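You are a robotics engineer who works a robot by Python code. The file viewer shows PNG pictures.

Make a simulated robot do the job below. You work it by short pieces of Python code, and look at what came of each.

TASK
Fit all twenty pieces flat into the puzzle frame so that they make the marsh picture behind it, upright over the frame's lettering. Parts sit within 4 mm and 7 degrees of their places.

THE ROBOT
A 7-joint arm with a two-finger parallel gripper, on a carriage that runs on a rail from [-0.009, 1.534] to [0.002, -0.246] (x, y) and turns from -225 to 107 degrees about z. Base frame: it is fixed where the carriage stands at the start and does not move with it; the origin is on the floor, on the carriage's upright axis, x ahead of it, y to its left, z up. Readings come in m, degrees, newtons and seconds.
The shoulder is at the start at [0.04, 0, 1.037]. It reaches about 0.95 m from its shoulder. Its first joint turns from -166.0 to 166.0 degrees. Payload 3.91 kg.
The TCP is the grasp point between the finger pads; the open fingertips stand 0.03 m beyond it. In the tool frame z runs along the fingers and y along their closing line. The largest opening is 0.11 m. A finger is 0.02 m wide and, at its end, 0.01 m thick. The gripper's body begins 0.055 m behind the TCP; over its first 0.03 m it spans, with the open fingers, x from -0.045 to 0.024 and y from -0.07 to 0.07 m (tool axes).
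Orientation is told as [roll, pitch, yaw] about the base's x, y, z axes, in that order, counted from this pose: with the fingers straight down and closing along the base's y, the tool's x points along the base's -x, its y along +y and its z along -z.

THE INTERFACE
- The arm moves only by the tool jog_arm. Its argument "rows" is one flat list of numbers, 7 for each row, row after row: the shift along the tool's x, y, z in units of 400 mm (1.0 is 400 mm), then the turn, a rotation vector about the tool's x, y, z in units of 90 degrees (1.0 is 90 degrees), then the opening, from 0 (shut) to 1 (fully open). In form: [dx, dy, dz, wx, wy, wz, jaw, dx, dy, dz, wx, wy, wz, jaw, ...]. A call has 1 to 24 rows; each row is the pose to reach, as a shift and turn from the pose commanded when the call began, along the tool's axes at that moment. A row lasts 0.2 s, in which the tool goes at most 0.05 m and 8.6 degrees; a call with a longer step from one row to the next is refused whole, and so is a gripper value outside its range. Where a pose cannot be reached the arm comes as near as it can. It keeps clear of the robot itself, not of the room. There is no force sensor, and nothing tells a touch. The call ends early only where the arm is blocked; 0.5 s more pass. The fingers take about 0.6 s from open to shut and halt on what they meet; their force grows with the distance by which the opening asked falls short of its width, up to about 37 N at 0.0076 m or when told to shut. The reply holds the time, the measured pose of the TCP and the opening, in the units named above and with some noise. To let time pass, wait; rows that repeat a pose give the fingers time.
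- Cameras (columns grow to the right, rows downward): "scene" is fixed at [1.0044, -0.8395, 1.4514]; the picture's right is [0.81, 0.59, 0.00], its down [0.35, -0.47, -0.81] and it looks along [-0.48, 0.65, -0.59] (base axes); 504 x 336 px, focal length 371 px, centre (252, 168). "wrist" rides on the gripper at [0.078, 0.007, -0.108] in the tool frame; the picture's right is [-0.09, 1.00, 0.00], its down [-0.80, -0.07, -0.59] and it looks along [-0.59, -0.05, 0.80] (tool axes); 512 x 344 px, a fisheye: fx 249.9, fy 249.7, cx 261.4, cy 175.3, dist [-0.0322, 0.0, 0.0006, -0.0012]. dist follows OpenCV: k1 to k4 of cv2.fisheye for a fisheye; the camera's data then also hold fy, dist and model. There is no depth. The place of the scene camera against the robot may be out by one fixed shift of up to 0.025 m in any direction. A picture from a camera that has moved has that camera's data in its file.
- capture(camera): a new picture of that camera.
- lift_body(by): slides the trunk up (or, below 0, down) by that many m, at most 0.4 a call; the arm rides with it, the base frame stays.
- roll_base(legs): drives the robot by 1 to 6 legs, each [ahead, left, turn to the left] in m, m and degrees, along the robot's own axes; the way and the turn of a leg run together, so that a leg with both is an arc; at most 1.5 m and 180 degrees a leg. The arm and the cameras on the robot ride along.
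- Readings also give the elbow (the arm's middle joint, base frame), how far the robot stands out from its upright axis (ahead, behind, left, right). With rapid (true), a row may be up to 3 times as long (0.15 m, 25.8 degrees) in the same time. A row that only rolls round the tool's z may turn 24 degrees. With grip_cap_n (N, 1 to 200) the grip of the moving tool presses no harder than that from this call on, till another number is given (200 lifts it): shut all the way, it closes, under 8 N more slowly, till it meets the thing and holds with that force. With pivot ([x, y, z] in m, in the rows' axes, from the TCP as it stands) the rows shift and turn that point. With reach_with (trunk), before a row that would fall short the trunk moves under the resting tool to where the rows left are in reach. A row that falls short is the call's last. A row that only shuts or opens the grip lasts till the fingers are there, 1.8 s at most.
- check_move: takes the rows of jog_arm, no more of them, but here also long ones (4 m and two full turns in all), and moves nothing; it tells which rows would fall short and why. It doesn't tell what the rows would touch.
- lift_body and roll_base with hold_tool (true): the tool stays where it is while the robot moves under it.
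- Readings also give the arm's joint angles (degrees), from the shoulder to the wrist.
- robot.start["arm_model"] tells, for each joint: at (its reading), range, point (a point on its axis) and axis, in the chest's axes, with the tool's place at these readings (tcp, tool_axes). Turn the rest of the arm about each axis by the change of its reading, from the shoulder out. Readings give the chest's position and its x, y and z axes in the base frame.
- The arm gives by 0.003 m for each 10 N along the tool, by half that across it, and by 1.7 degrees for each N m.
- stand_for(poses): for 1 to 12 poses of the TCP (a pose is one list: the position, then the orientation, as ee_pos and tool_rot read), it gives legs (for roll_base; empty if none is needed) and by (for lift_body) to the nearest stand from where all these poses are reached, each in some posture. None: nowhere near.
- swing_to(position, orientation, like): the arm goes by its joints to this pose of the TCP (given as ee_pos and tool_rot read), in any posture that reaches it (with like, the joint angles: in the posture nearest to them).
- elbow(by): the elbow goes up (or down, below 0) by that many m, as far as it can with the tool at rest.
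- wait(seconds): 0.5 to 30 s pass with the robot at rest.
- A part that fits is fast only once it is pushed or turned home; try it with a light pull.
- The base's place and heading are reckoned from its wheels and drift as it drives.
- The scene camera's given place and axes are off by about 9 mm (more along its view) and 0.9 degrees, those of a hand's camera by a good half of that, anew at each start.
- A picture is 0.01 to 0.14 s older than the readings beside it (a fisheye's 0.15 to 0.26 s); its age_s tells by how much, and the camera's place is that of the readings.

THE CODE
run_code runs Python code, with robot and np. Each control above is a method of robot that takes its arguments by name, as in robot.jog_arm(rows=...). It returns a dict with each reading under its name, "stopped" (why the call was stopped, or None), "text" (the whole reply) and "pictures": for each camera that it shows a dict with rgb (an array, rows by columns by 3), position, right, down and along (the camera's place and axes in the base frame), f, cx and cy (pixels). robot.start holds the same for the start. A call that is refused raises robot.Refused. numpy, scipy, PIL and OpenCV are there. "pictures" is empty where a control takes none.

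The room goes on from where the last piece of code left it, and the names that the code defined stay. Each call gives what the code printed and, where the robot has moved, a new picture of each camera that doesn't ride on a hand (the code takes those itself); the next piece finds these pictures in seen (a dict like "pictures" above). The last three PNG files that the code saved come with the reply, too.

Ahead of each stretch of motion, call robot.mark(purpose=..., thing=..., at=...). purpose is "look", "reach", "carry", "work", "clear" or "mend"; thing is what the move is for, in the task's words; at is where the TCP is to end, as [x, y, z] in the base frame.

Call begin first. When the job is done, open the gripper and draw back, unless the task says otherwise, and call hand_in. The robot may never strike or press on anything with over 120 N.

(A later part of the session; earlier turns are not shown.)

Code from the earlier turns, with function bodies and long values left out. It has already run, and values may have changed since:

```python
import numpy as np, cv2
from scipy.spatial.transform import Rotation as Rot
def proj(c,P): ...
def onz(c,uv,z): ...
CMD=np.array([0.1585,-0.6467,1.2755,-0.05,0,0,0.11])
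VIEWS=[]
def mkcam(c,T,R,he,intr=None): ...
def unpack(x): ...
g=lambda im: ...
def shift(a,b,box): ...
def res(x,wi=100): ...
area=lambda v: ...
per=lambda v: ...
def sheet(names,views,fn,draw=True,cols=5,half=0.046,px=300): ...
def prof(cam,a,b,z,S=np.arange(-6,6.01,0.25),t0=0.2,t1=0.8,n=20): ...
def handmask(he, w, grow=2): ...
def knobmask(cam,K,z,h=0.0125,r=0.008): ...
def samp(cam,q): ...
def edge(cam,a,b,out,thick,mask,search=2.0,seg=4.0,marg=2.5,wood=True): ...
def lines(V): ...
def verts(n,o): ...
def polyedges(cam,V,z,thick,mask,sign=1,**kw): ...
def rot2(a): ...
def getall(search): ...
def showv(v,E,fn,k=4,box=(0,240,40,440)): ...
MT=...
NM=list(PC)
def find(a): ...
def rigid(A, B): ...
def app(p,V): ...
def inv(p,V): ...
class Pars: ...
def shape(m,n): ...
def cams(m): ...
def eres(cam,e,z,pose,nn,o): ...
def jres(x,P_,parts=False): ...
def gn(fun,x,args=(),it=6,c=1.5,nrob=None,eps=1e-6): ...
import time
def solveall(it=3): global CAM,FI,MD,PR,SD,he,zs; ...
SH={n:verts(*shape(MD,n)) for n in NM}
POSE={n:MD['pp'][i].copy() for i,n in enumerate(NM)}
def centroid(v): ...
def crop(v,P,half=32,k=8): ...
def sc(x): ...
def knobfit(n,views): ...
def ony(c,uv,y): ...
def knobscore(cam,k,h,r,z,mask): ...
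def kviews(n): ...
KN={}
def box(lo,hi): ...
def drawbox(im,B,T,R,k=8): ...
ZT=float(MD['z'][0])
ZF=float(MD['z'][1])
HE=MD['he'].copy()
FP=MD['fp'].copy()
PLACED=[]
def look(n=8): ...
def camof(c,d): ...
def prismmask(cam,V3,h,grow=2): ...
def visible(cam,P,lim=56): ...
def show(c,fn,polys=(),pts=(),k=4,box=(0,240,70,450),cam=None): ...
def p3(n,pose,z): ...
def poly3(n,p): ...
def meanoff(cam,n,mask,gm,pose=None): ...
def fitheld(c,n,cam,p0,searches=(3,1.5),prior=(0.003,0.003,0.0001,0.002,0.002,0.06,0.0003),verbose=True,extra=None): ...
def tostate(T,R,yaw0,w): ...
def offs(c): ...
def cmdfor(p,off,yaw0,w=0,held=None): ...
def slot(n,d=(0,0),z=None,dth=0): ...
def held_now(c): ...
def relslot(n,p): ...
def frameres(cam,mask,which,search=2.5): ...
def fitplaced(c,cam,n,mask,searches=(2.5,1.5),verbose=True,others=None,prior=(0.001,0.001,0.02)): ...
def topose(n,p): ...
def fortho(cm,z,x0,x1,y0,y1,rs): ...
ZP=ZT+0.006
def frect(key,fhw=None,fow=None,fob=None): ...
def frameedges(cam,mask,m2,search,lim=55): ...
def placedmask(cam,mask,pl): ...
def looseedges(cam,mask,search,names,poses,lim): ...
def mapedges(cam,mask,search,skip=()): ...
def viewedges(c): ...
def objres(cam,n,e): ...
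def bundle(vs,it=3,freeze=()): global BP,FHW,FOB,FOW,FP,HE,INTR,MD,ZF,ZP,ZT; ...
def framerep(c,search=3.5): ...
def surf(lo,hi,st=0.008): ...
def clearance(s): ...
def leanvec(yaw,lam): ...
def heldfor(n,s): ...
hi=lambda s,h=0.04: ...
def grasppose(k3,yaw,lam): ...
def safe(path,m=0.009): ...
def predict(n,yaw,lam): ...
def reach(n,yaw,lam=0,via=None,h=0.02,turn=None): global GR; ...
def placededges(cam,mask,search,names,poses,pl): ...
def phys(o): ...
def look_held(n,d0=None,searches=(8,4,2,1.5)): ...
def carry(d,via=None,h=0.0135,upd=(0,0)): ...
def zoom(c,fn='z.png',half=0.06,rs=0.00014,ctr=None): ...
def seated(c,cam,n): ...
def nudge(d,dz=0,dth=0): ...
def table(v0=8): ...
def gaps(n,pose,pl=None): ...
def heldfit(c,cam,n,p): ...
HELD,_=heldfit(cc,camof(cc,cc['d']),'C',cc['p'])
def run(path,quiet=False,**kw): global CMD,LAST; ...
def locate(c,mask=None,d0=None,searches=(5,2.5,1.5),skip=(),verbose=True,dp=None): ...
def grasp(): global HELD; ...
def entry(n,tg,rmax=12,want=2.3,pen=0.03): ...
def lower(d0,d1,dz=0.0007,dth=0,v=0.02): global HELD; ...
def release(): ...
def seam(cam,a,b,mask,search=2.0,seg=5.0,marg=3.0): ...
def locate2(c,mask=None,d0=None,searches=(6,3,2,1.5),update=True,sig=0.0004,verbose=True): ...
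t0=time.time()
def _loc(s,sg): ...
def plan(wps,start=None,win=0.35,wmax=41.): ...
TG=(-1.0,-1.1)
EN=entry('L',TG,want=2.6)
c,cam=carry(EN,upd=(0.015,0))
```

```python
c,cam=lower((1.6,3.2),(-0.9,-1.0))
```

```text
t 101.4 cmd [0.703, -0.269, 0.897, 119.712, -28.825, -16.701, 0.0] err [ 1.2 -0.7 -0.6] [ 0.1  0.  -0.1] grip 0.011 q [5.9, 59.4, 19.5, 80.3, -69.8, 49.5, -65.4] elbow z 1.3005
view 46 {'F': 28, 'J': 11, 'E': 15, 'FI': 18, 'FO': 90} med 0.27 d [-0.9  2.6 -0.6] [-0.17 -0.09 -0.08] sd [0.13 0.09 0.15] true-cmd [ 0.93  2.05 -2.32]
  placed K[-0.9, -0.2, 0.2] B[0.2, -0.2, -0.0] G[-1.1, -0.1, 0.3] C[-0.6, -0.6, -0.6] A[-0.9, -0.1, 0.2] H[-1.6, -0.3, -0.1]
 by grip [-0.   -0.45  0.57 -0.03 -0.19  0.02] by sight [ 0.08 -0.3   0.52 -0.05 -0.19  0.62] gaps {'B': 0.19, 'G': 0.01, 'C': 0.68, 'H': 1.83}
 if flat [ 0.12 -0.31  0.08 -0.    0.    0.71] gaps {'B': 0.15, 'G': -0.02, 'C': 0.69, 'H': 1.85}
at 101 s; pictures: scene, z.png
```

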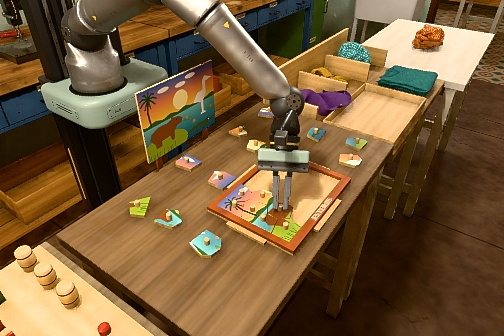

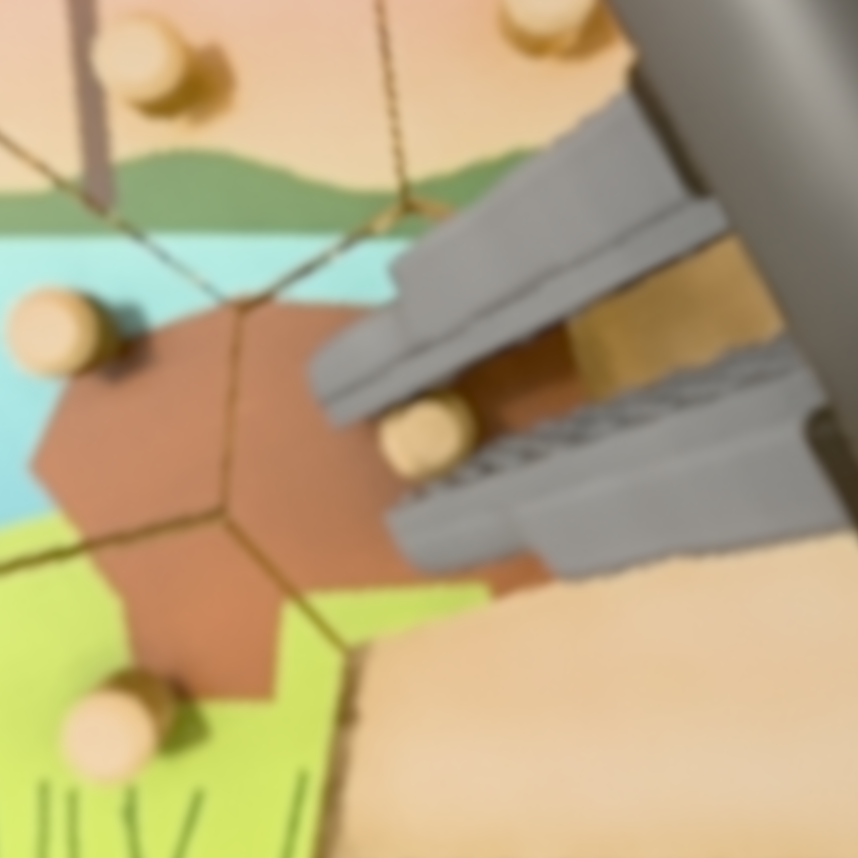

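```python
c,cam=release()
c,cam=reach('D',75)
TG=(0.2,-0.7);EN=entry('D',TG,rmax=16)
c,cam=grasp();c,cam=carry(EN)
```

```text
view 47 {'F': 29, 'J': 11, 'E': 15, 'FI': 18, 'FO': 90} med 0.27 d [-0.2  2.3 -0.3] [-0.16 -0.13 -0.04] sd [0.13 0.09 0.14] true-cmd [ 1.62  1.73 -2.06]
  placed K[-1.0, -0.2, 0.2] B[0.2, -0.2, 0.0] G[-1.2, -0.0, 0.3] C[-0.7, -0.6, -0.7] A[-1.0, -0.1, 0.2] H[-1.6, -0.3, -0.1] L[0.5, -0.8, 0.2]
  gaps {'B': -0.37, 'G': -0.36, 'C': 0.95, 'H': 2.47}
t 105.0 cmd [0.435, -0.455, 0.908, 75.0, 0.0, 0.0, 0.028] err [-0.6 -0.1  1.4] [0.2 0.3 0.1] grip 0.028 q [52.9, 40.4, 29.2, 117.1, -36.8, 31.9, -72.5] elbow z 1.4042
view 48 {'D': (33, 0.12), 'E': (24, 0.09)} d [-0.4  0.4  1.3] [-0.03  0.23  0.01] sd [0.12 0.14 0.29] true-cmd [-0.04 -0.76  2.75]
 entry [-2.32 13.58] {'b': 2.46, 'L': 1.62} | target (0.2, -0.7) {'b': -0.06, 'B': -0.24, 'L': -0.1}
t 107.7 cmd [0.436, -0.453, 0.886, 75.0, 0.0, 0.0, 0.0] err [ 1.6 -0.3  2.3] [-0.1  0.   0. ] grip 0.011 q [51.4, 43.0, 27.6, 117.0, -39.9, 29.6, -69.5] elbow z 1.391
view 49 {'E': (35, 0.12)} d [-0.2  0.9  0.9] [-0.    0.22  0.04] sd [0.26 0.25 0.41] true-cmd [0.55 0.22 3.03]
 piece D [14 16  7 12] dx mm [ 0.01  0.6  -0.3 ] [0.   0.01 0.26] inset 0.1 sd [0.15 0.3  0.54] 0.19 med 0.13
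 held at [0.45, 0.15, 33.18]
t 111.2 cmd [0.751, -0.25, 0.907, 39.702, 0.149, -0.038, 0.0] err [-1.1 -2.4 -0.5] [-0.1  0.   0.1] grip 0.0109 q [10.1, 71.1, 24.2, 47.0, -25.2, 65.7, -30.7] elbow z 1.2283
view 50 {'FI': 45, 'FO': 37} med 0.27 d [-0.   2.8  0.5] [-0.02  0.02 -0.03] sd [0.17 0.15 0.12] true-cmd [-0.44  0.91 -1.02]
  placed B[0.2, -0.1, -0.1] G[-1.1, -0.1, 0.4] C[-0.9, -0.4, -0.3] H[-0.4, -0.5, 0.5] L[0.4, -0.7, -0.1]
 by grip [-3.170e+00  1.401e+01  1.096e+01 -1.300e-01 -2.700e-01 -1.000e-02] by sight [-2.86 14.05 10.94 -0.2  -0.28 -1.01] gaps {'b': 2.44, 'L': 0.94}
at 111 s; pictures: scene, g.png, a.png
```

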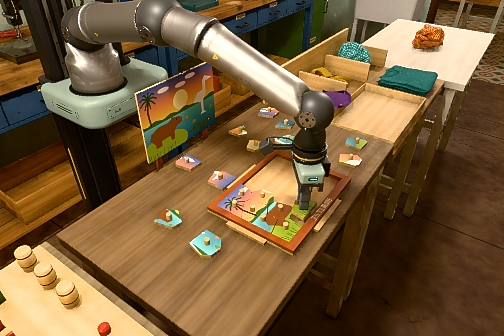

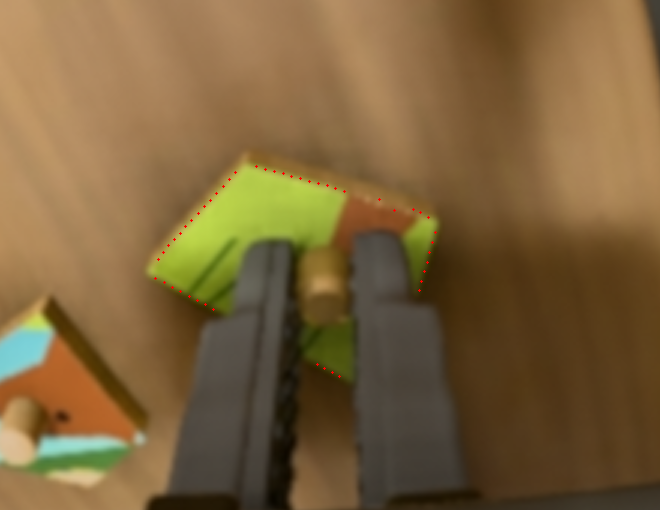

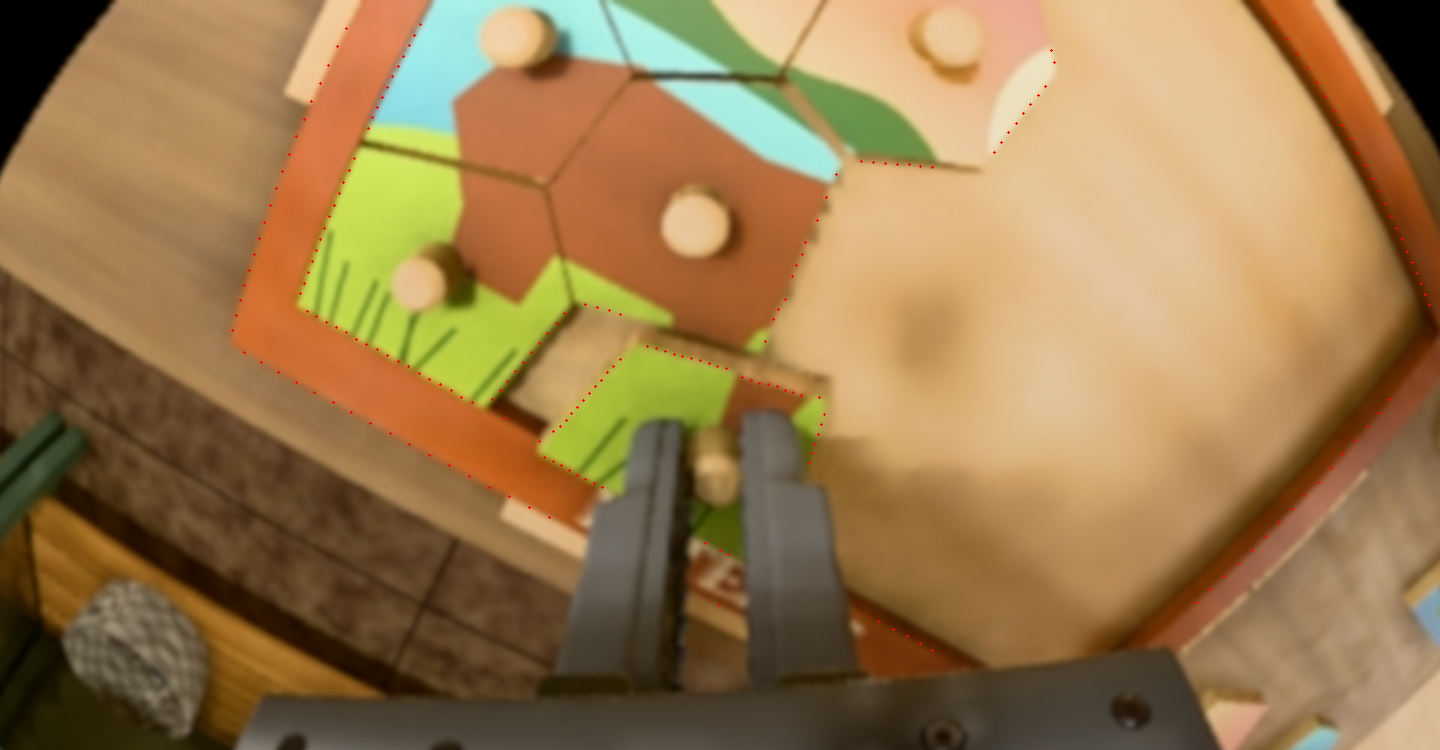

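```python
c,cam=lower((-2.0,14),(-0.1,-1.2))
```

```text
t 113.0 cmd [0.754, -0.265, 0.897, 40.215, 0.282, 0.231, 0.0] err [ 0.4 -1.3 -0.7] [ 0.2  0.1 -0. ] grip 0.0109 q [10.9, 73.2, 24.3, 44.0, -24.9, 66.7, -33.2] elbow z 1.2148
view 51 {'FI': 19, 'FO': 37} med 0.23 d [-0.6  1.5 -0.2] [ 0.01  0.18 -0.04] sd [0.17 0.14 0.16] true-cmd [-0.29  0.69 -1.32]
  placed B[0.4, -0.4, 0.0] G[-0.7, -0.2, 0.6] C[-0.6, -0.3, -0.4] H[-1.5, -0.6, 0.1] L[0.2, -1.4, 0.0]
 by grip [-0.07 -1.19  0.4   0.4   0.21 -0.09] by sight [-0.54 -1.99  0.41  0.37  0.19 -0.04] gaps {'b': 0.66, 'B': -1.46, 'L': -0.62}
 if flat [-0.32 -1.63  0.1  -0.   -0.   -0.02] gaps {'b': 0.45, 'B': -1.07, 'L': -0.31}
at 113 s; pictures: scene, z.png
```

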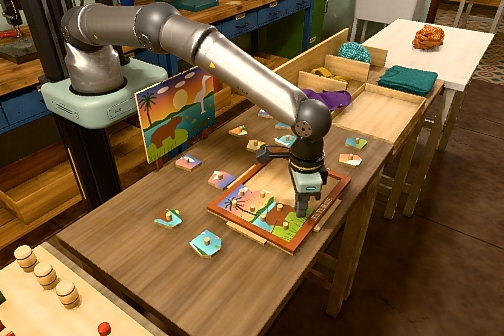

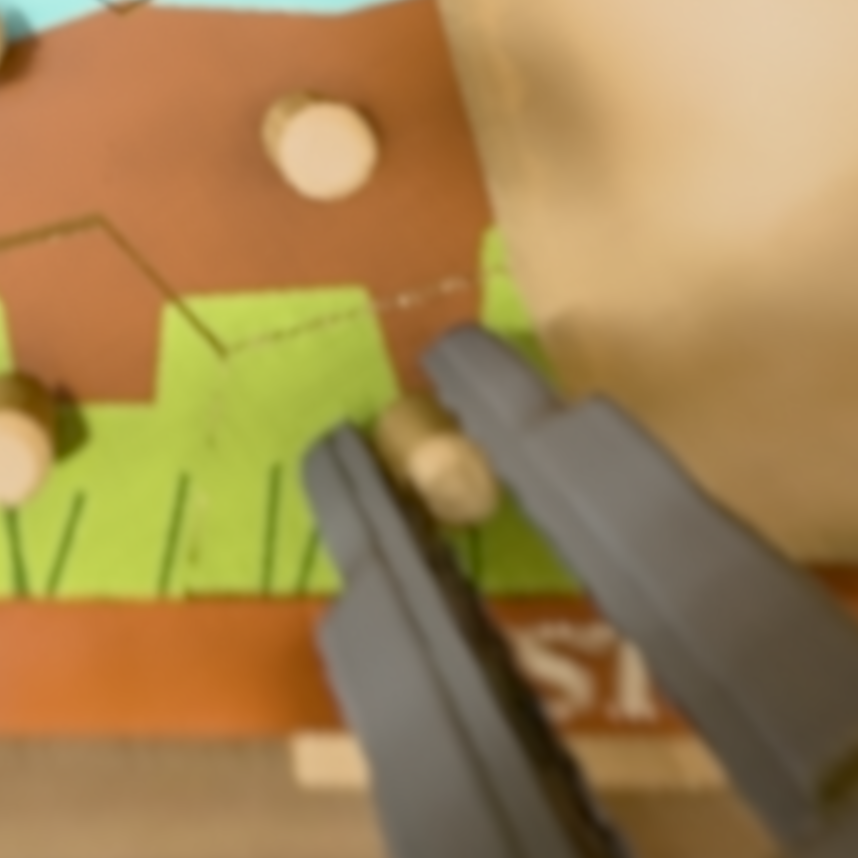

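```python
VIEWS[-1]['q']=VIEWS[-1]['p']
c,cam=release()
c,cam=reach('T',90)
TG=(-0.4,-1.0);EN=entry('T',TG,want=2.5)
c,cam=grasp();c,cam=carry(EN,via=[(np.array([0.53,-0.03,0.935,48,0,0,0]),0.22)])
```

```text
view 52 {'FI': 18, 'FO': 40} med 0.22 d [-0.   1.1 -0.2] [0.04 0.16 0.  ] sd [0.17 0.13 0.15] true-cmd [ 0.24  0.14 -1.3 ]
  placed B[0.4, -0.5, -0.0] G[-0.6, -0.3, 0.7] C[-0.6, -0.5, -0.4] H[-1.6, -0.8, 0.0] L[0.3, -1.6, 0.0] D[-0.3, -0.9, -0.0]
  gaps {'b': 0.42, 'B': -0.24, 'L': -0.09}
t 117.3 cmd [0.426, 0.11, 0.908, 90.0, 0.0, 0.0, 0.028] err [ 1.7 -2.7 -0.8] [-0.1  0.  -0.1] grip 0.0279 q [-17.5, 48.1, 32.8, 103.2, -38.6, 40.5, -17.9] elbow z 1.3636
view 53 {'R': (29, 0.16), 'T': (44, 0.12), 'O': (20, 0.13), 'S': (47, 0.11)} d [-0.5 -1.   0.2] [ 0.1   0.04 -0.  ] sd [0.05 0.09 0.11] true-cmd [ 1.13 -3.35 -0.91]
 entry [2.07 6.61] {'t': 2.21, 'H': 2.07} | target (-0.4, -1.0) {'t': -0.26, 'A': -0.43, 'H': -0.82}
t 119.8 cmd [0.426, 0.114, 0.89, 90.0, 0.0, 0.0, 0.0] err [ 2.1 -2.1 -0.8] [-0.1  0.   0. ] grip 0.0111 q [-19.0, 50.2, 31.4, 102.4, -39.6, 39.1, -16.9] elbow z 1.3551
view 54 {'O': (18, 0.13), 'S': (50, 0.1)} d [1.  0.  0.2] [-0.11  0.09 -0.11] sd [0.11 0.14 0.26] true-cmd [ 2.2  -1.91 -1.22]
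 piece T [27 19  6  3 14] dx mm [-0.29 -0.02  0.12] [-0.07 -0.11  0.18] inset 0.11 sd [0.04 0.22 0.4 ] 0.12 med 0.22
 held at [1.34, 0.29, 32.17]
t 123.9 cmd [0.618, -0.227, 0.909, -16.071, 0.518, -0.055, 0.0] err [-1.5 -1.3 -1.1] [0.1 0.2 0.3] grip 0.011 q [6.1, 49.4, 10.3, 90.2, -11.0, 41.5, 24.7] elbow z 1.3547
view 55 {'O': 9, 'J': 39, 'FI': 39, 'FO': 97} med 0.29 d [1.1 2.5 3.4] [-0.02  0.09 -0.05] sd [0.07 0.15 0.09] true-cmd [0.47 1.71 1.55]
  placed K[-0.7, -0.5, 0.1] C[-0.9, -0.4, -0.4] A[-0.6, 0.1, -0.0] H[-1.7, -0.7, -0.0]
 by grip [ 1.07  9.14 15.67  0.3   0.16  0.35] by sight [ 0.78  9.08 15.69 -0.1   0.59  0.47] gaps {'t': 0.67, 'H': 4.43}
at 124 s; pictures: scene, g.png, a.png
```

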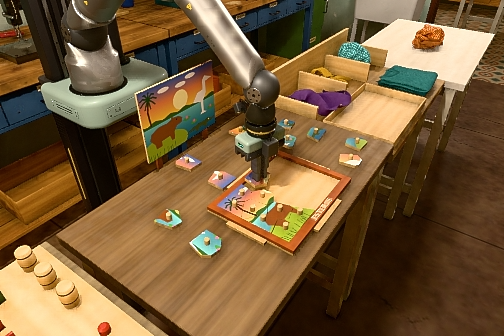

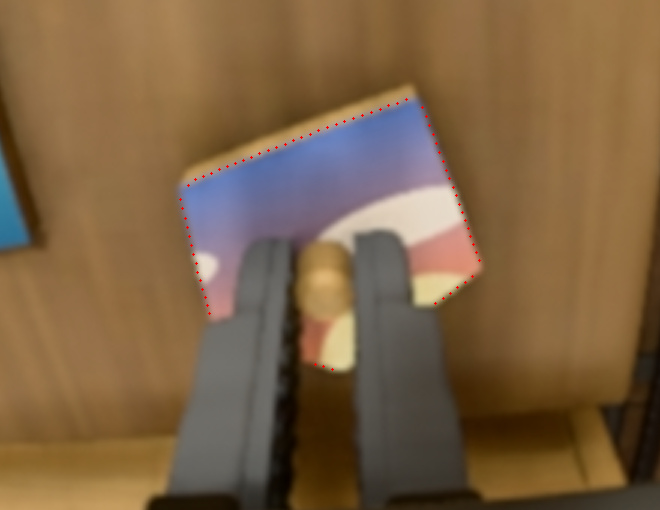

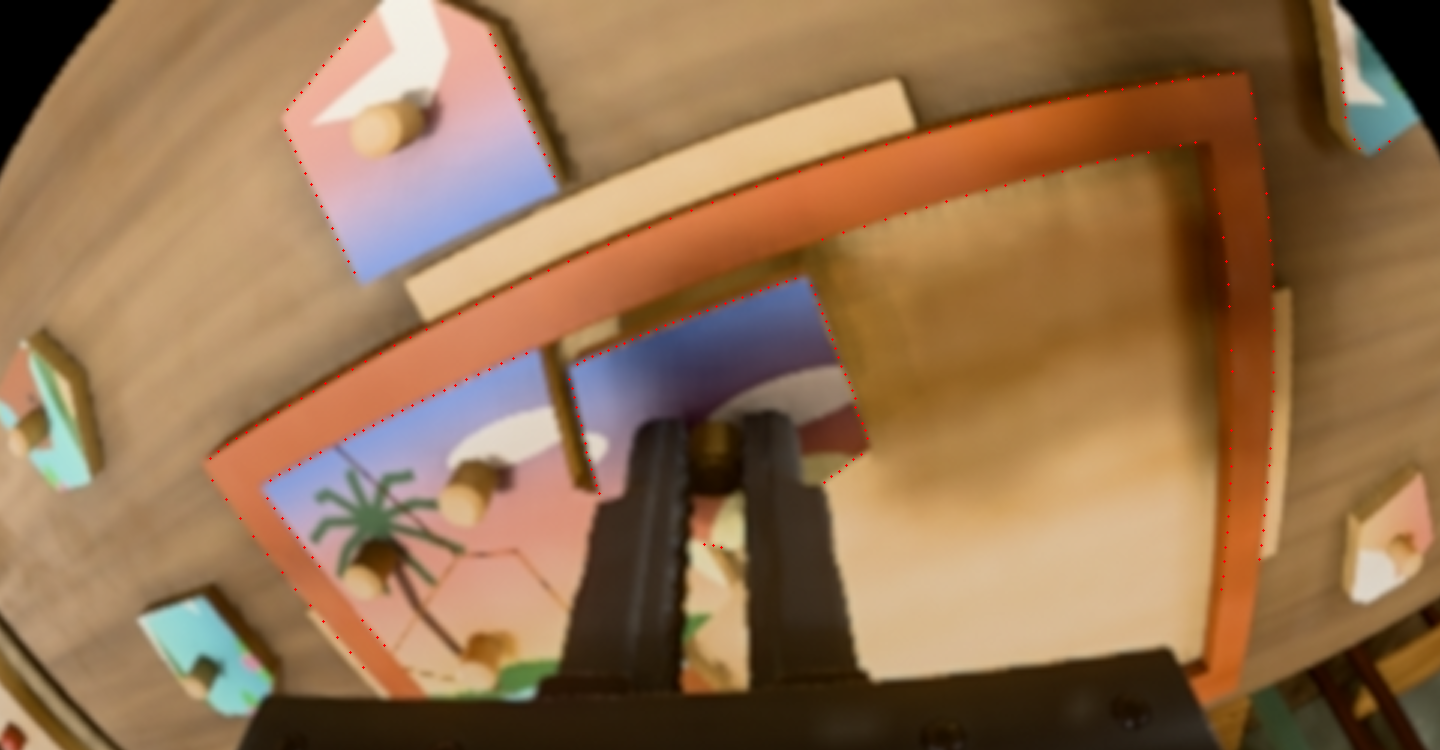

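```python
c,cam=lower((2.3,8),(-0.6,-1.0))
```

```text
t 125.5 cmd [0.616, -0.236, 0.894, -16.484, 0.216, -0.219, 0.0] err [0.5 0.4 0.4] [-0.2 -0.  -0.1] grip 0.011 q [6.3, 50.5, 9.5, 90.4, -11.2, 39.8, 24.9] elbow z 1.3515
view 56 {'J': 41, 'FI': 40, 'FO': 93} med 0.28 d [0.9 3.2 0.6] [0.03 0.11 0.01] sd [0.06 0.22 0.1 ] true-cmd [1.66 3.68 0.85]
  placed K[-0.6, -0.6, 0.1] C[-1.0, -0.3, -0.3] A[-0.6, 0.1, -0.1]
 by grip [ 0.69  0.89 -0.01 -0.15 -0.17 -0.3 ] by sight [ 1.08  0.93  0.01 -0.32  0.09 -0.58] gaps {'t': 1.01, 'A': 1.36, 'H': -0.9}
 if flat [ 0.92  1.16  0.08 -0.02  0.02 -0.46] gaps {'t': 0.89, 'A': 1.57, 'H': -0.61}
at 126 s; pictures: scene, z.png
```

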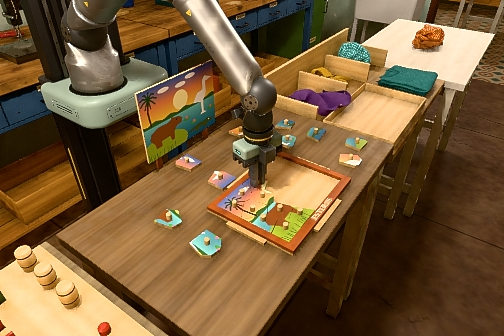

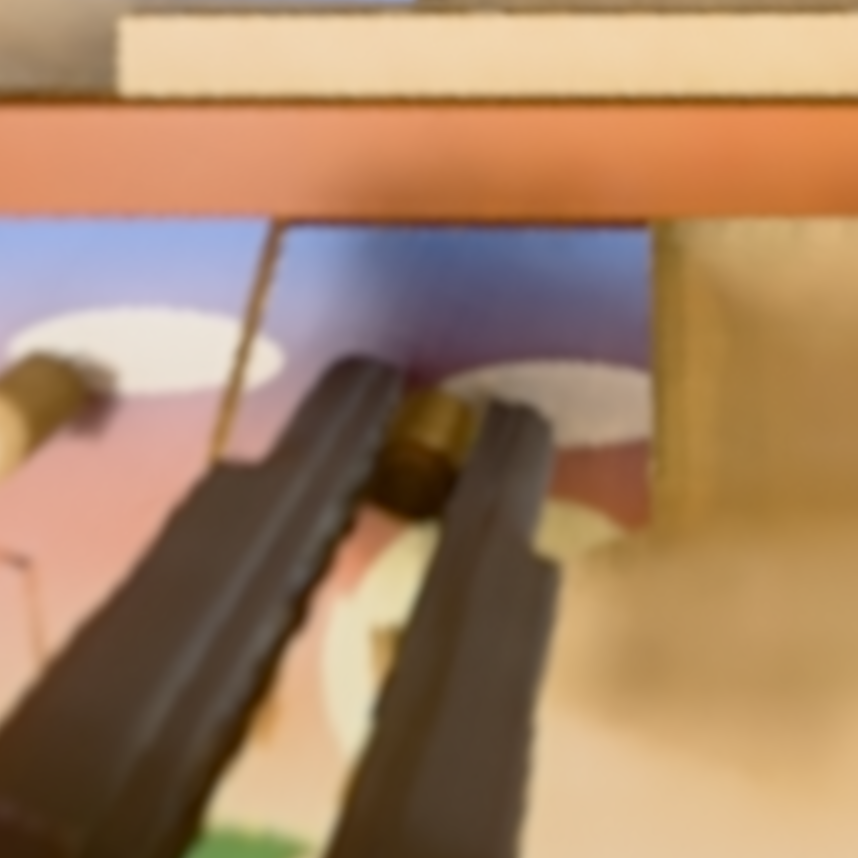

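```python
c,cam=nudge((-1.5,-2.0),dz=0.5,dth=0.3)
```

```text
t 126.4 cmd [0.615, -0.239, 0.894, -16.184, 0.217, -0.218, 0.0] err [1.  0.8 1.2] [-0.  -0.2  0.1] grip 0.011 q [6.7, 50.2, 9.7, 90.8, -11.3, 39.4, 24.2] elbow z 1.3539
view 57 {'J': 41, 'FI': 39, 'FO': 93} med 0.29 d [-0.3  2.1 -0.3] [0.01 0.16 0.03] sd [0.06 0.23 0.1 ] true-cmd [1.43 2.54 0.47]
  placed K[-0.7, -0.6, 0.1] C[-1.0, -0.4, -0.4] A[-0.6, 0.5, -0.1]
 by grip [-0.91 -2.2   0.11 -0.03 -0.4   0.24] by sight [-1.01 -1.91  0.06 -0.08 -0.32 -0.03] gaps {'t': -0.88, 'A': -2.14, 'H': -0.99}
 if flat [-1.02 -1.97  0.09 -0.01  0.02 -0.01] gaps {'t': -0.88, 'A': -2.21, 'H': -1.02}
at 126 s; pictures: scene, z.png
```

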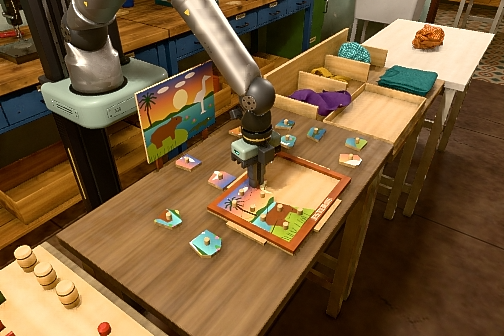

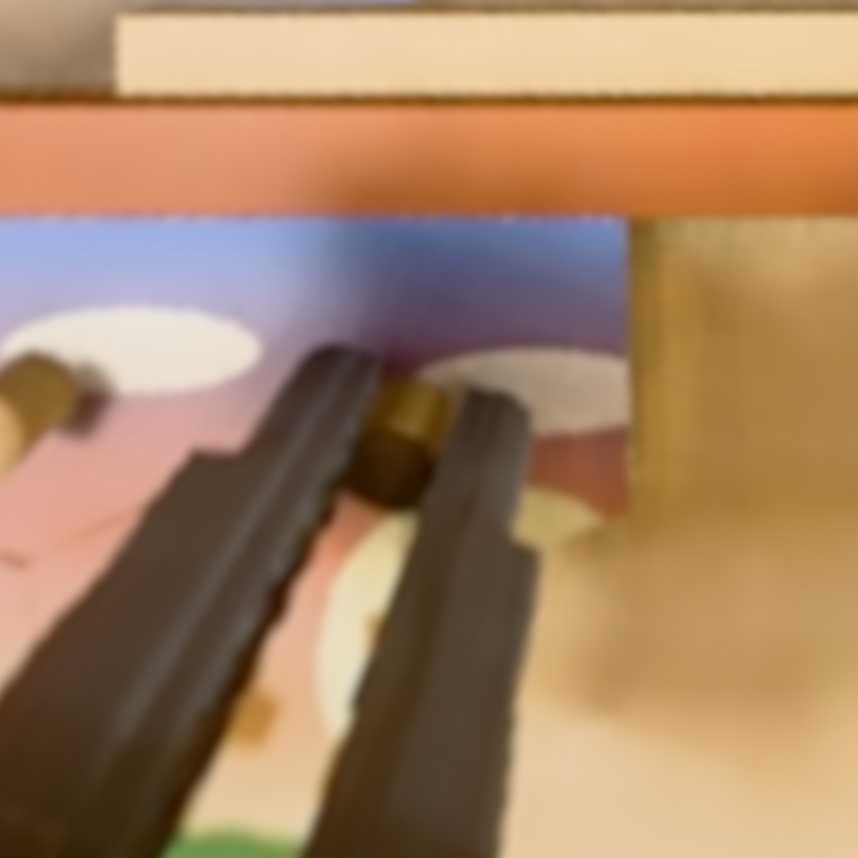

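```python
def plan(wps,start=None,win=0.35,wmax=41.,tail=0.25):
    p=_loc(CMD if start is None else start,-1);T=[0];P=[p]
    for w,v in wps:
        w=_loc(w,-1);d=w-P[-1]
        dt=max(np.linalg.norm(d[:3])/v,np.linalg.norm(d[3:6])/wmax,0.05)
        T.append(T[-1]+dt);P.append(w)
    T=np.array(T);P=np.array(P)
    n=int(np.ceil((T[-1]+2*win+tail)/0.2-1e-6))
    if n>24 and wmax<75: return plan(wps,start,win,wmax+3,tail)
    T=T*((n*0.2-2*win-tail)/T[-1])
    out=[];tt=np.linspace(-2*win,0,41);ww=1-np.abs(tt+win)/win;ww/=ww.sum()
    for k in range(1,n+1): out.append([np.interp(k*0.2+tt,T,P[:,j])@ww for j in range(7)])
    out[-1]=P[-1]
    return np.array([_loc(s,1) for s in out])
def setpose(n,d,th=0): POSE[n]=topose(n,slot(n,np.array(d)*1e-3,dth=th))
setpose('A',(-0.6,-1.1));setpose('H',(-1.0,-1.3))
c,cam=release()
c,cam=reach('M',10)
TG=(-1.2,-1.6);EN=entry('M',TG,want=2.8)
c,cam=grasp();c,cam=carry(EN)
```

```text
view 58 {'J': 40, 'FI': 39, 'FO': 92} med 0.27 d [0.3 2.7 0.1] [-0.05  0.13 -0.08] sd [0.06 0.2  0.1 ] true-cmd [0.47 0.75 0.42]
  placed K[-0.6, -0.7, 0.2] C[-0.9, -0.4, -0.3] A[-0.6, -1.1, -0.1] H[-1.2, -1.4, -0.0] T[-0.7, -2.7, -0.1]
  gaps {'t': -0.59, 'A': -1.31, 'H': -0.96}
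t 130.0 cmd [0.507, -0.085, 0.908, 10.0, 0.0, 0.0, 0.028] err [-0.3 -0.1  1.4] [ 0.  -0.1 -0.2] grip 0.0276 q [-6.4, 41.0, 14.9, 109.3, -18.7, 31.9, 23.9] elbow z 1.3994
view 59 {'I': (19, 0.07), 'N': (39, 0.14), 'M': (31, 0.09), 'O': (17, 0.16), 'J': (23, 0.08), 'S': (28, 0.22), 'FI': (5, 0.28), 'FO': (18, 0.18)} d [-0.4  0.7  0.3] [-0.07  0.07 -0.08] sd [0.05 0.05 0.05] true-cmd [-0.09  0.03  1.53]
 entry [0.05 0.57] {'H': 2.17, 'T': 2.14} | target (-1.2, -1.6) {'H': 0.06, 'T': 0.19}
t 132.5 cmd [0.508, -0.084, 0.887, 10.0, 0.0, 0.0, 0.0] err [ 1.4 -3.3  0.8] [ 0.   0.  -0.2] grip 0.0111 q [-7.2, 43.6, 13.9, 108.7, -19.3, 29.9, 24.3] elbow z 1.3856
view 60 {'I': (11, 0.08), 'N': (42, 0.15), 'O': (18, 0.17), 'S': (26, 0.26), 'FO': (13, 0.26)} d [-0.4  0.6  0.2] [-0.04  0.07 -0.1 ] sd [0.05 0.06 0.06] true-cmd [ 0.19 -1.24  1.23]
 piece M [11 21  5 11  0  3] dx mm [ 0.92 -0.03  0.05] [-0.01  0.07 -1.01] inset 0.06 sd [0.16 0.04 0.27] 0.14 med 0.32
 held at [-0.86, -0.18, 32.25]
t 135.2 cmd [0.657, -0.214, 0.907, 8.794, 0.014, -0.107, 0.0] err [ 0.6 -1.9  0.4] [0.1 0.1 0. ] grip 0.011 q [7.3, 54.9, 15.3, 79.3, -16.7, 48.1, 4.2] elbow z 1.3265
view 61 {'O': 17, 'FI': 42, 'FO': 112} med 0.36 d [0.1 2.4 0.1] [-0.    0.04 -0.02] sd [0.07 0.22 0.09] true-cmd [1.52 0.38 0.01]
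  placed K[-0.6, -0.4, -0.0] G[-0.8, -0.4, 0.3] C[-1.2, -0.4, -0.3] A[-0.5, -1.4, -0.1] H[-1.2, -1.3, 0.1] L[0.3, -1.8, 0.0] T[-0.6, -2.7, 0.0]
 by grip [ 1.09  1.31 12.9   0.09  0.16  0.21] by sight [ 0.86  1.42 12.86  0.06  0.27  0.03] gaps {'H': 2.92, 'T': 3.08}
at 135 s; pictures: scene, g.png, a.png
```

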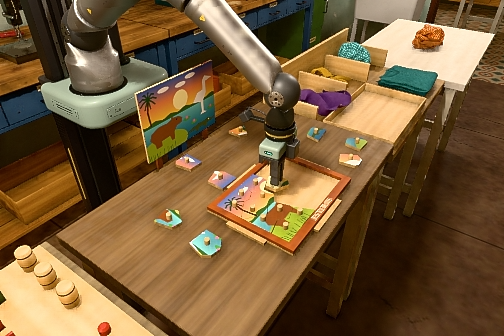

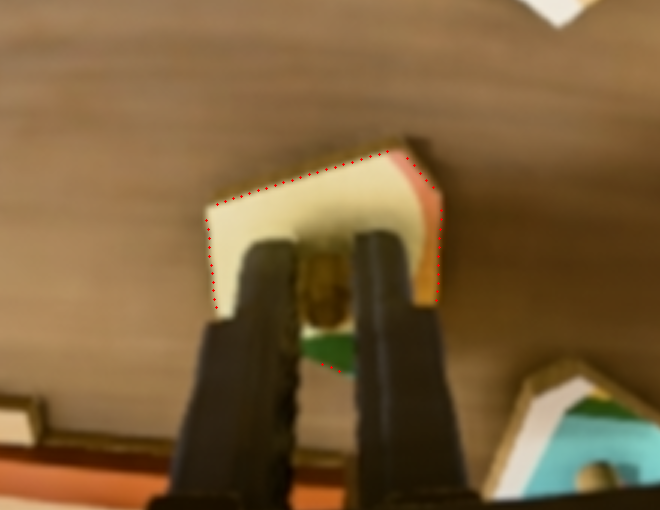

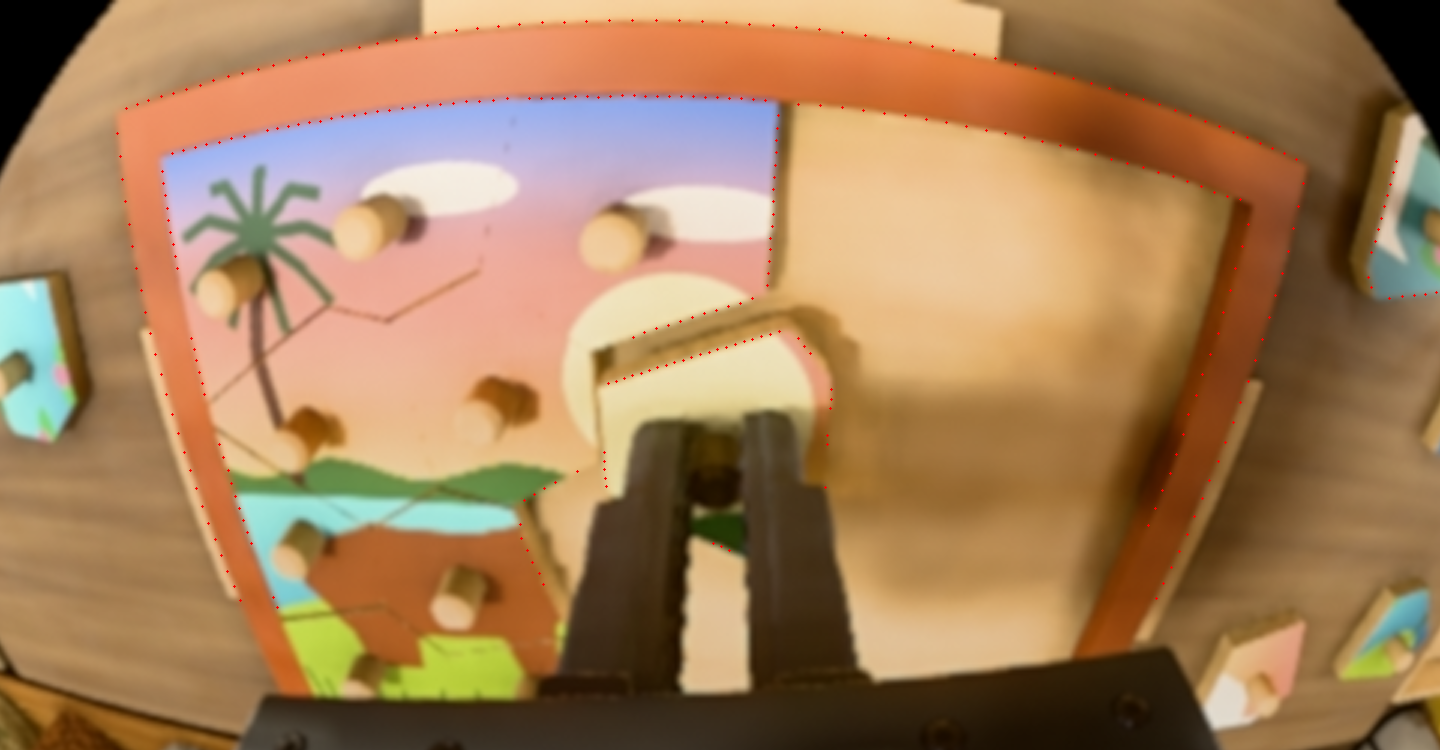

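```python
def lower(d0,d1,dz=0.0009,dth=0,v=0.02):
    global HELD
    n=GR[0];c=VIEWS[-1];q=c['q'];p=c['p'];rv=Rot.from_matrix(q[1]@p[1].T).as_rotvec();Rq=Rot.from_rotvec([0,0,rv[2]*0.5]).as_matrix()@p[1];t=p[0]+0.5*(q[0]-p[0])
    HELD=(c['R'].T@(t-c['T']),c['R'].T@Rq)
    o=offs(c);yaw=CMD[3];d0=np.array(d0)*1e-3;d1=np.array(d1)*1e-3
    top=cmdfor(slot(n,d0,ZP+0.0102,dth),o,yaw);a_=cmdfor(slot(n,d0,ZP+dz+0.0008,dth),o,yaw);b_=cmdfor(slot(n,d1,ZP+dz,dth),o,yaw)
    run(plan([(top,0.02),(a_,0.03),(a_,1),(b_,v)],win=0.14,tail=0.35))
    c,cam=look_held(n,d0=c['d'],searches=(4,2,1.5));seated(c,cam,n);zoom(c);return c,cam
c,cam=lower((1.0,1.2),(-0.8,-1.3))
```

```text
t 136.6 cmd [0.656, -0.216, 0.895, 8.676, -0.076, -0.268, 0.0] err [ 0.1 -0.1  0.1] [-0.2  0.2  0.2] grip 0.011 q [7.0, 55.6, 14.7, 80.2, -17.2, 46.3, 4.6] elbow z 1.323
view 62 {'FI': 43, 'FO': 111} med 0.31 d [ 0.6  1.4 -0.1] [ 0.02 -0.01 -0.09] sd [0.06 0.21 0.09] true-cmd [ 0.65  1.15 -0.58]
  placed K[-0.4, -0.3, 0.0] G[-0.8, -0.3, 0.1] C[-1.3, -0.5, -0.3] A[-0.4, -1.6, -0.1] H[-1.4, -1.3, 0.1] L[0.0, -1.7, -0.0] T[-0.1, -2.7, 0.2]
 by grip [-1.66 -0.67  0.31 -0.27 -0.01  0.15] by sight [-2.14 -0.88  0.26 -0.18  0.16 -1.93] gaps {'H': 0.31, 'T': -1.57}
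 if flat [-1.79 -0.68  0.09 -0.    0.02 -1.07] gaps {'H': 0.65, 'T': -0.9}
at 137 s; pictures: scene, z.png
```

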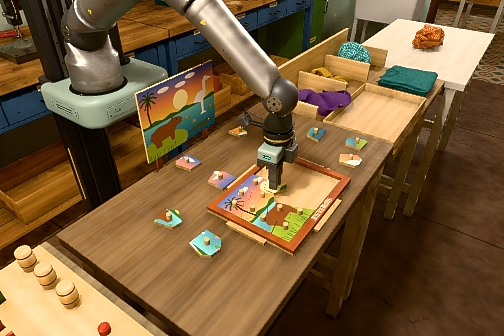

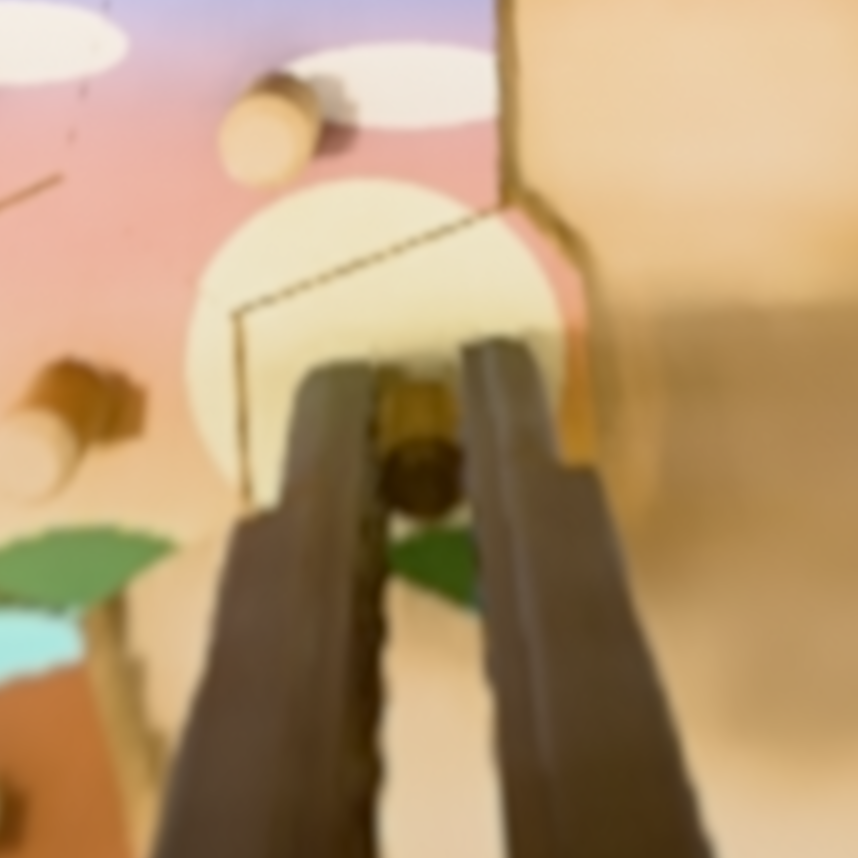

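```python
VIEWS[-1]['q']=VIEWS[-1]['p']
c,cam=release()
c,cam=reach('E',-20)
TG=(-0.7,-1.3);EN=entry('E',TG,want=2.8)
c,cam=grasp();c,cam=carry(EN)
```

```text
view 63 {'FI': 42, 'FO': 111} med 0.28 d [ 0.7  1.3 -0.1] [ 0.06 -0.02 -0.09] sd [0.06 0.2  0.09] true-cmd [ 0.77  1.07 -0.43]
  placed K[-0.4, -0.3, 0.0] G[-0.8, -0.3, 0.0] C[-1.4, -0.5, -0.3] A[-0.4, -1.7, -0.1] H[-1.4, -1.2, 0.1] L[-0.1, -1.6, 0.0] T[-0.1, -2.8, 0.2] M[-2.0, -0.7, 0.4]
  gaps {'H': 0.71, 'T': -0.82}
t 139.9 cmd [0.523, -0.441, 0.908, -20.0, 0.0, 0.0, 0.028] err [-0.3 -0.3 -1.1] [ 0.1 -0.   0.3] grip 0.0279 q [29.9, 43.7, 9.3, 102.3, -11.0, 34.8, 5.5] elbow z 1.3869
view 64 {'J': (31, 0.1), 'E': (25, 0.22), 'FO': (21, 0.29)} d [-1.3  2.   0.6] [-0.12 -0.11 -0.28] sd [0.14 0.11 0.19] true-cmd [-0.88  1.69 -0.01]
 entry [1.54 2.02] {'H': 4.42, 'L': 3.4, 'D': 2.27, 'M': 2.22} | target (-0.7, -1.3) {'H': 0.76, 'L': 0.75, 'D': 0.8, 'M': 1.67}
t 142.3 cmd [0.525, -0.442, 0.889, -20.0, -0.0, 0.0, 0.0] err [-0.1 -0.8  0.5] [ 0.1 -0.  -0. ] grip 0.0108 q [29.3, 46.0, 8.5, 101.6, -11.2, 33.2, 6.1] elbow z 1.3752
view 65 {'J': (24, 0.06), 'FO': (15, 0.15)} d [0.3 2.6 0.4] [-0.15  0.04 -0.03] sd [0.29 0.2  0.33] true-cmd [0.26 1.73 0.31]
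 piece E [ 8 13  6  3  7] dx mm [-0.04 -0.09 -0.33] [ 0.05 -0.02  0.1 ] inset 0.1 sd [0.27 0.13 0.52] 0.25 med 0.5
 held at [1.09, -0.1, 33.25]
t 146.4 cmd [0.702, -0.231, 0.909, 78.589, 0.087, -0.198, 0.0] err [-0.1 -0.3  0.9] [-0.1  0.   0. ] grip 0.0108 q [15.4, 63.6, 31.2, 66.7, -33.1, 58.0, -60.0] elbow z 1.2754
view 66 {'J': 19, 'FI': 22, 'FO': 70} med 0.2 d [0.2 0.4 0.6] [ 0.03 -0.02 -0.01] sd [0.14 0.14 0.08] true-cmd [0.48 0.2  0.4 ]
  placed B[0.2, -0.3, 0.0] G[-1.1, -0.5, 0.2] C[-1.1, -0.7, -0.3] A[-0.8, -1.6, -0.0] H[-1.1, -1.2, -0.2] L[0.2, -1.1, 0.0] D[-0.6, -1.6, -0.1] T[-0.5, -2.7, 0.1] M[-1.8, -0.8, 0.3]
 by grip [ 1.58  1.09 13.74  0.06  0.    0.1 ] by sight [ 1.59  1.13 13.7   0.03  0.28 -0.06] gaps {'H': 3.81, 'L': 2.06, 'D': 1.87, 'M': 2.33}
at 146 s; pictures: scene, g.png, a.png
```

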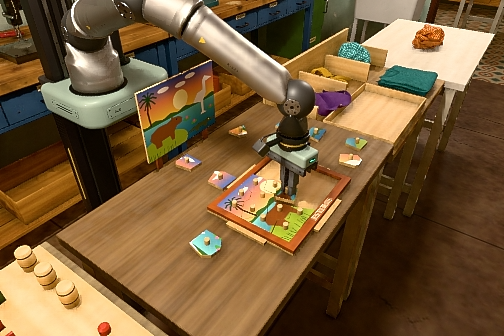

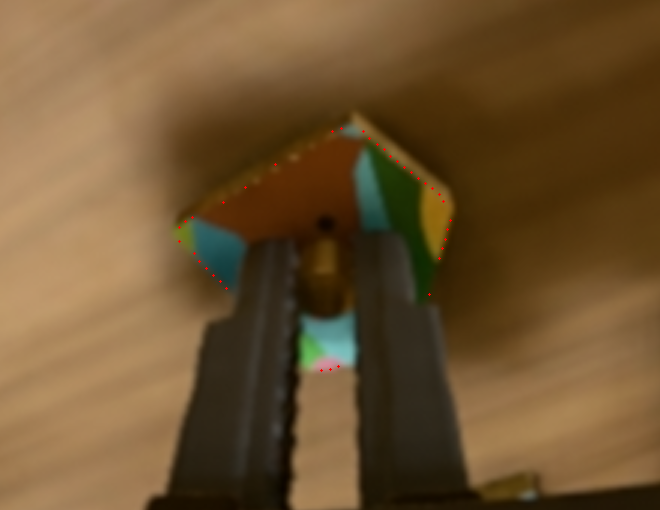

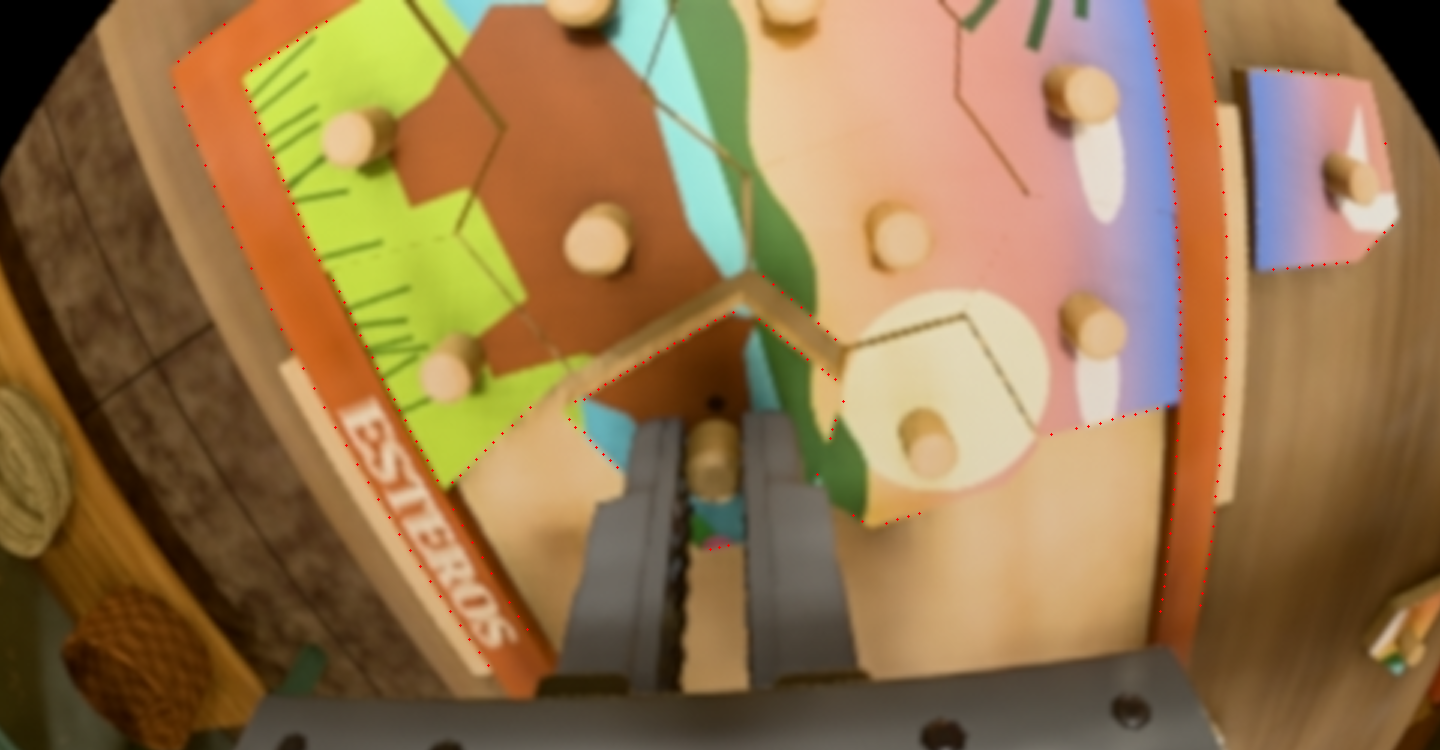

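```python
c,cam=lower((1.5,1.5),(-0.9,-1.1))
```

```text
t 147.9 cmd [0.699, -0.233, 0.896, 78.569, 0.03, -0.203, 0.0] err [ 2.  -2.8 -0.4] [-0.1  0.  -0.1] grip 0.0108 q [15.5, 64.5, 30.7, 66.9, -33.4, 56.8, -60.0] elbow z 1.2707
view 67 {'J': 16, 'FI': 17, 'FO': 68} med 0.16 d [ 0.2  1.4 -0.3] [ 0.05 -0.03  0.01] sd [0.13 0.12 0.07] true-cmd [ 2.01 -0.15 -0.3 ]
  placed B[0.3, -0.3, -0.0] G[-1.2, -0.6, 0.3] C[-1.1, -1.0, -0.3] A[-0.9, -1.6, -0.0] H[-1.1, -1.0, -0.1] L[0.4, -1.2, -0.2] D[-0.6, -1.8, 0.1] T[-0.6, -2.7, 0.1] M[-1.5, -0.9, 0.3]
 by grip [ 0.64 -1.43  0.2   0.06 -0.03 -0.05] by sight [ 0.18 -0.85  0.17 -0.06 -0.1   0.06] gaps {'H': 1.41, 'L': 0.59, 'D': 0.92, 'M': 1.69}
 if flat [ 0.23 -0.8   0.08 -0.03  0.    0.17] gaps {'H': 1.46, 'L': 0.59, 'D': 0.99, 'M': 1.74}
at 148 s; pictures: scene, z.png
```

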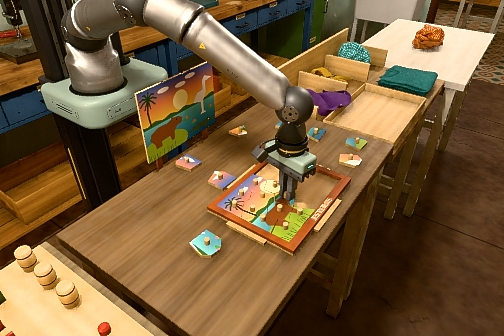

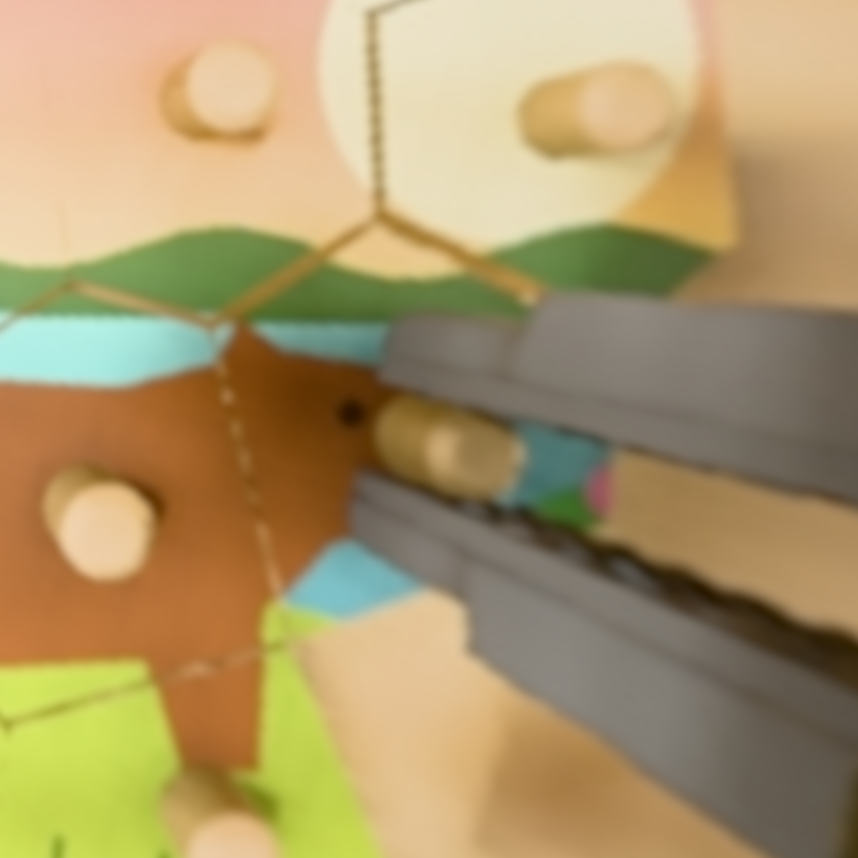

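```python
c,cam=release()
c,cam=reach('Q',26,-14);show(c,'a.png',pts=c['E'].values(),k=3)
```

```text
view 68 {'J': 17, 'FI': 16, 'FO': 68} med 0.18 d [-0.2  1.6 -0.6] [ 0.06  0.02 -0.02] sd [0.13 0.12 0.08] true-cmd [ 2.   -0.18 -0.25]
  placed B[0.3, -0.3, -0.0] G[-1.3, -0.7, 0.4] C[-1.2, -1.1, -0.3] A[-0.9, -1.8, -0.1] H[-0.9, -0.9, -0.1] L[0.5, -1.0, -0.5] D[-0.6, -1.8, 0.1] T[-0.6, -2.6, 0.1] M[-1.4, -0.9, 0.3] E[0.4, -2.0, -0.2]
  gaps {'H': 0.8, 'L': -0.73, 'D': -0.34, 'M': 2.29}
t 151.5 cmd [0.732, 0.095, 0.909, 26.0, 6.137, -12.583, 0.028] err [ 0.5  0.4 -0.3] [-0.1 -0.   0.2] grip 0.0277 q [-19.0, 73.1, 20.0, 42.3, -23.3, 53.2, 8.4] elbow z 1.215
view 69 {'P': (46, 0.08), 'Q': (37, 0.31), 'FO': (10, 0.55)} d [-1.7  0.2 -0.9] [0.15 0.05 0.05] sd [0.12 0.09 0.17] true-cmd [-1.41  0.32 -1.04]
at 151 s; pictures: scene, a.png
```

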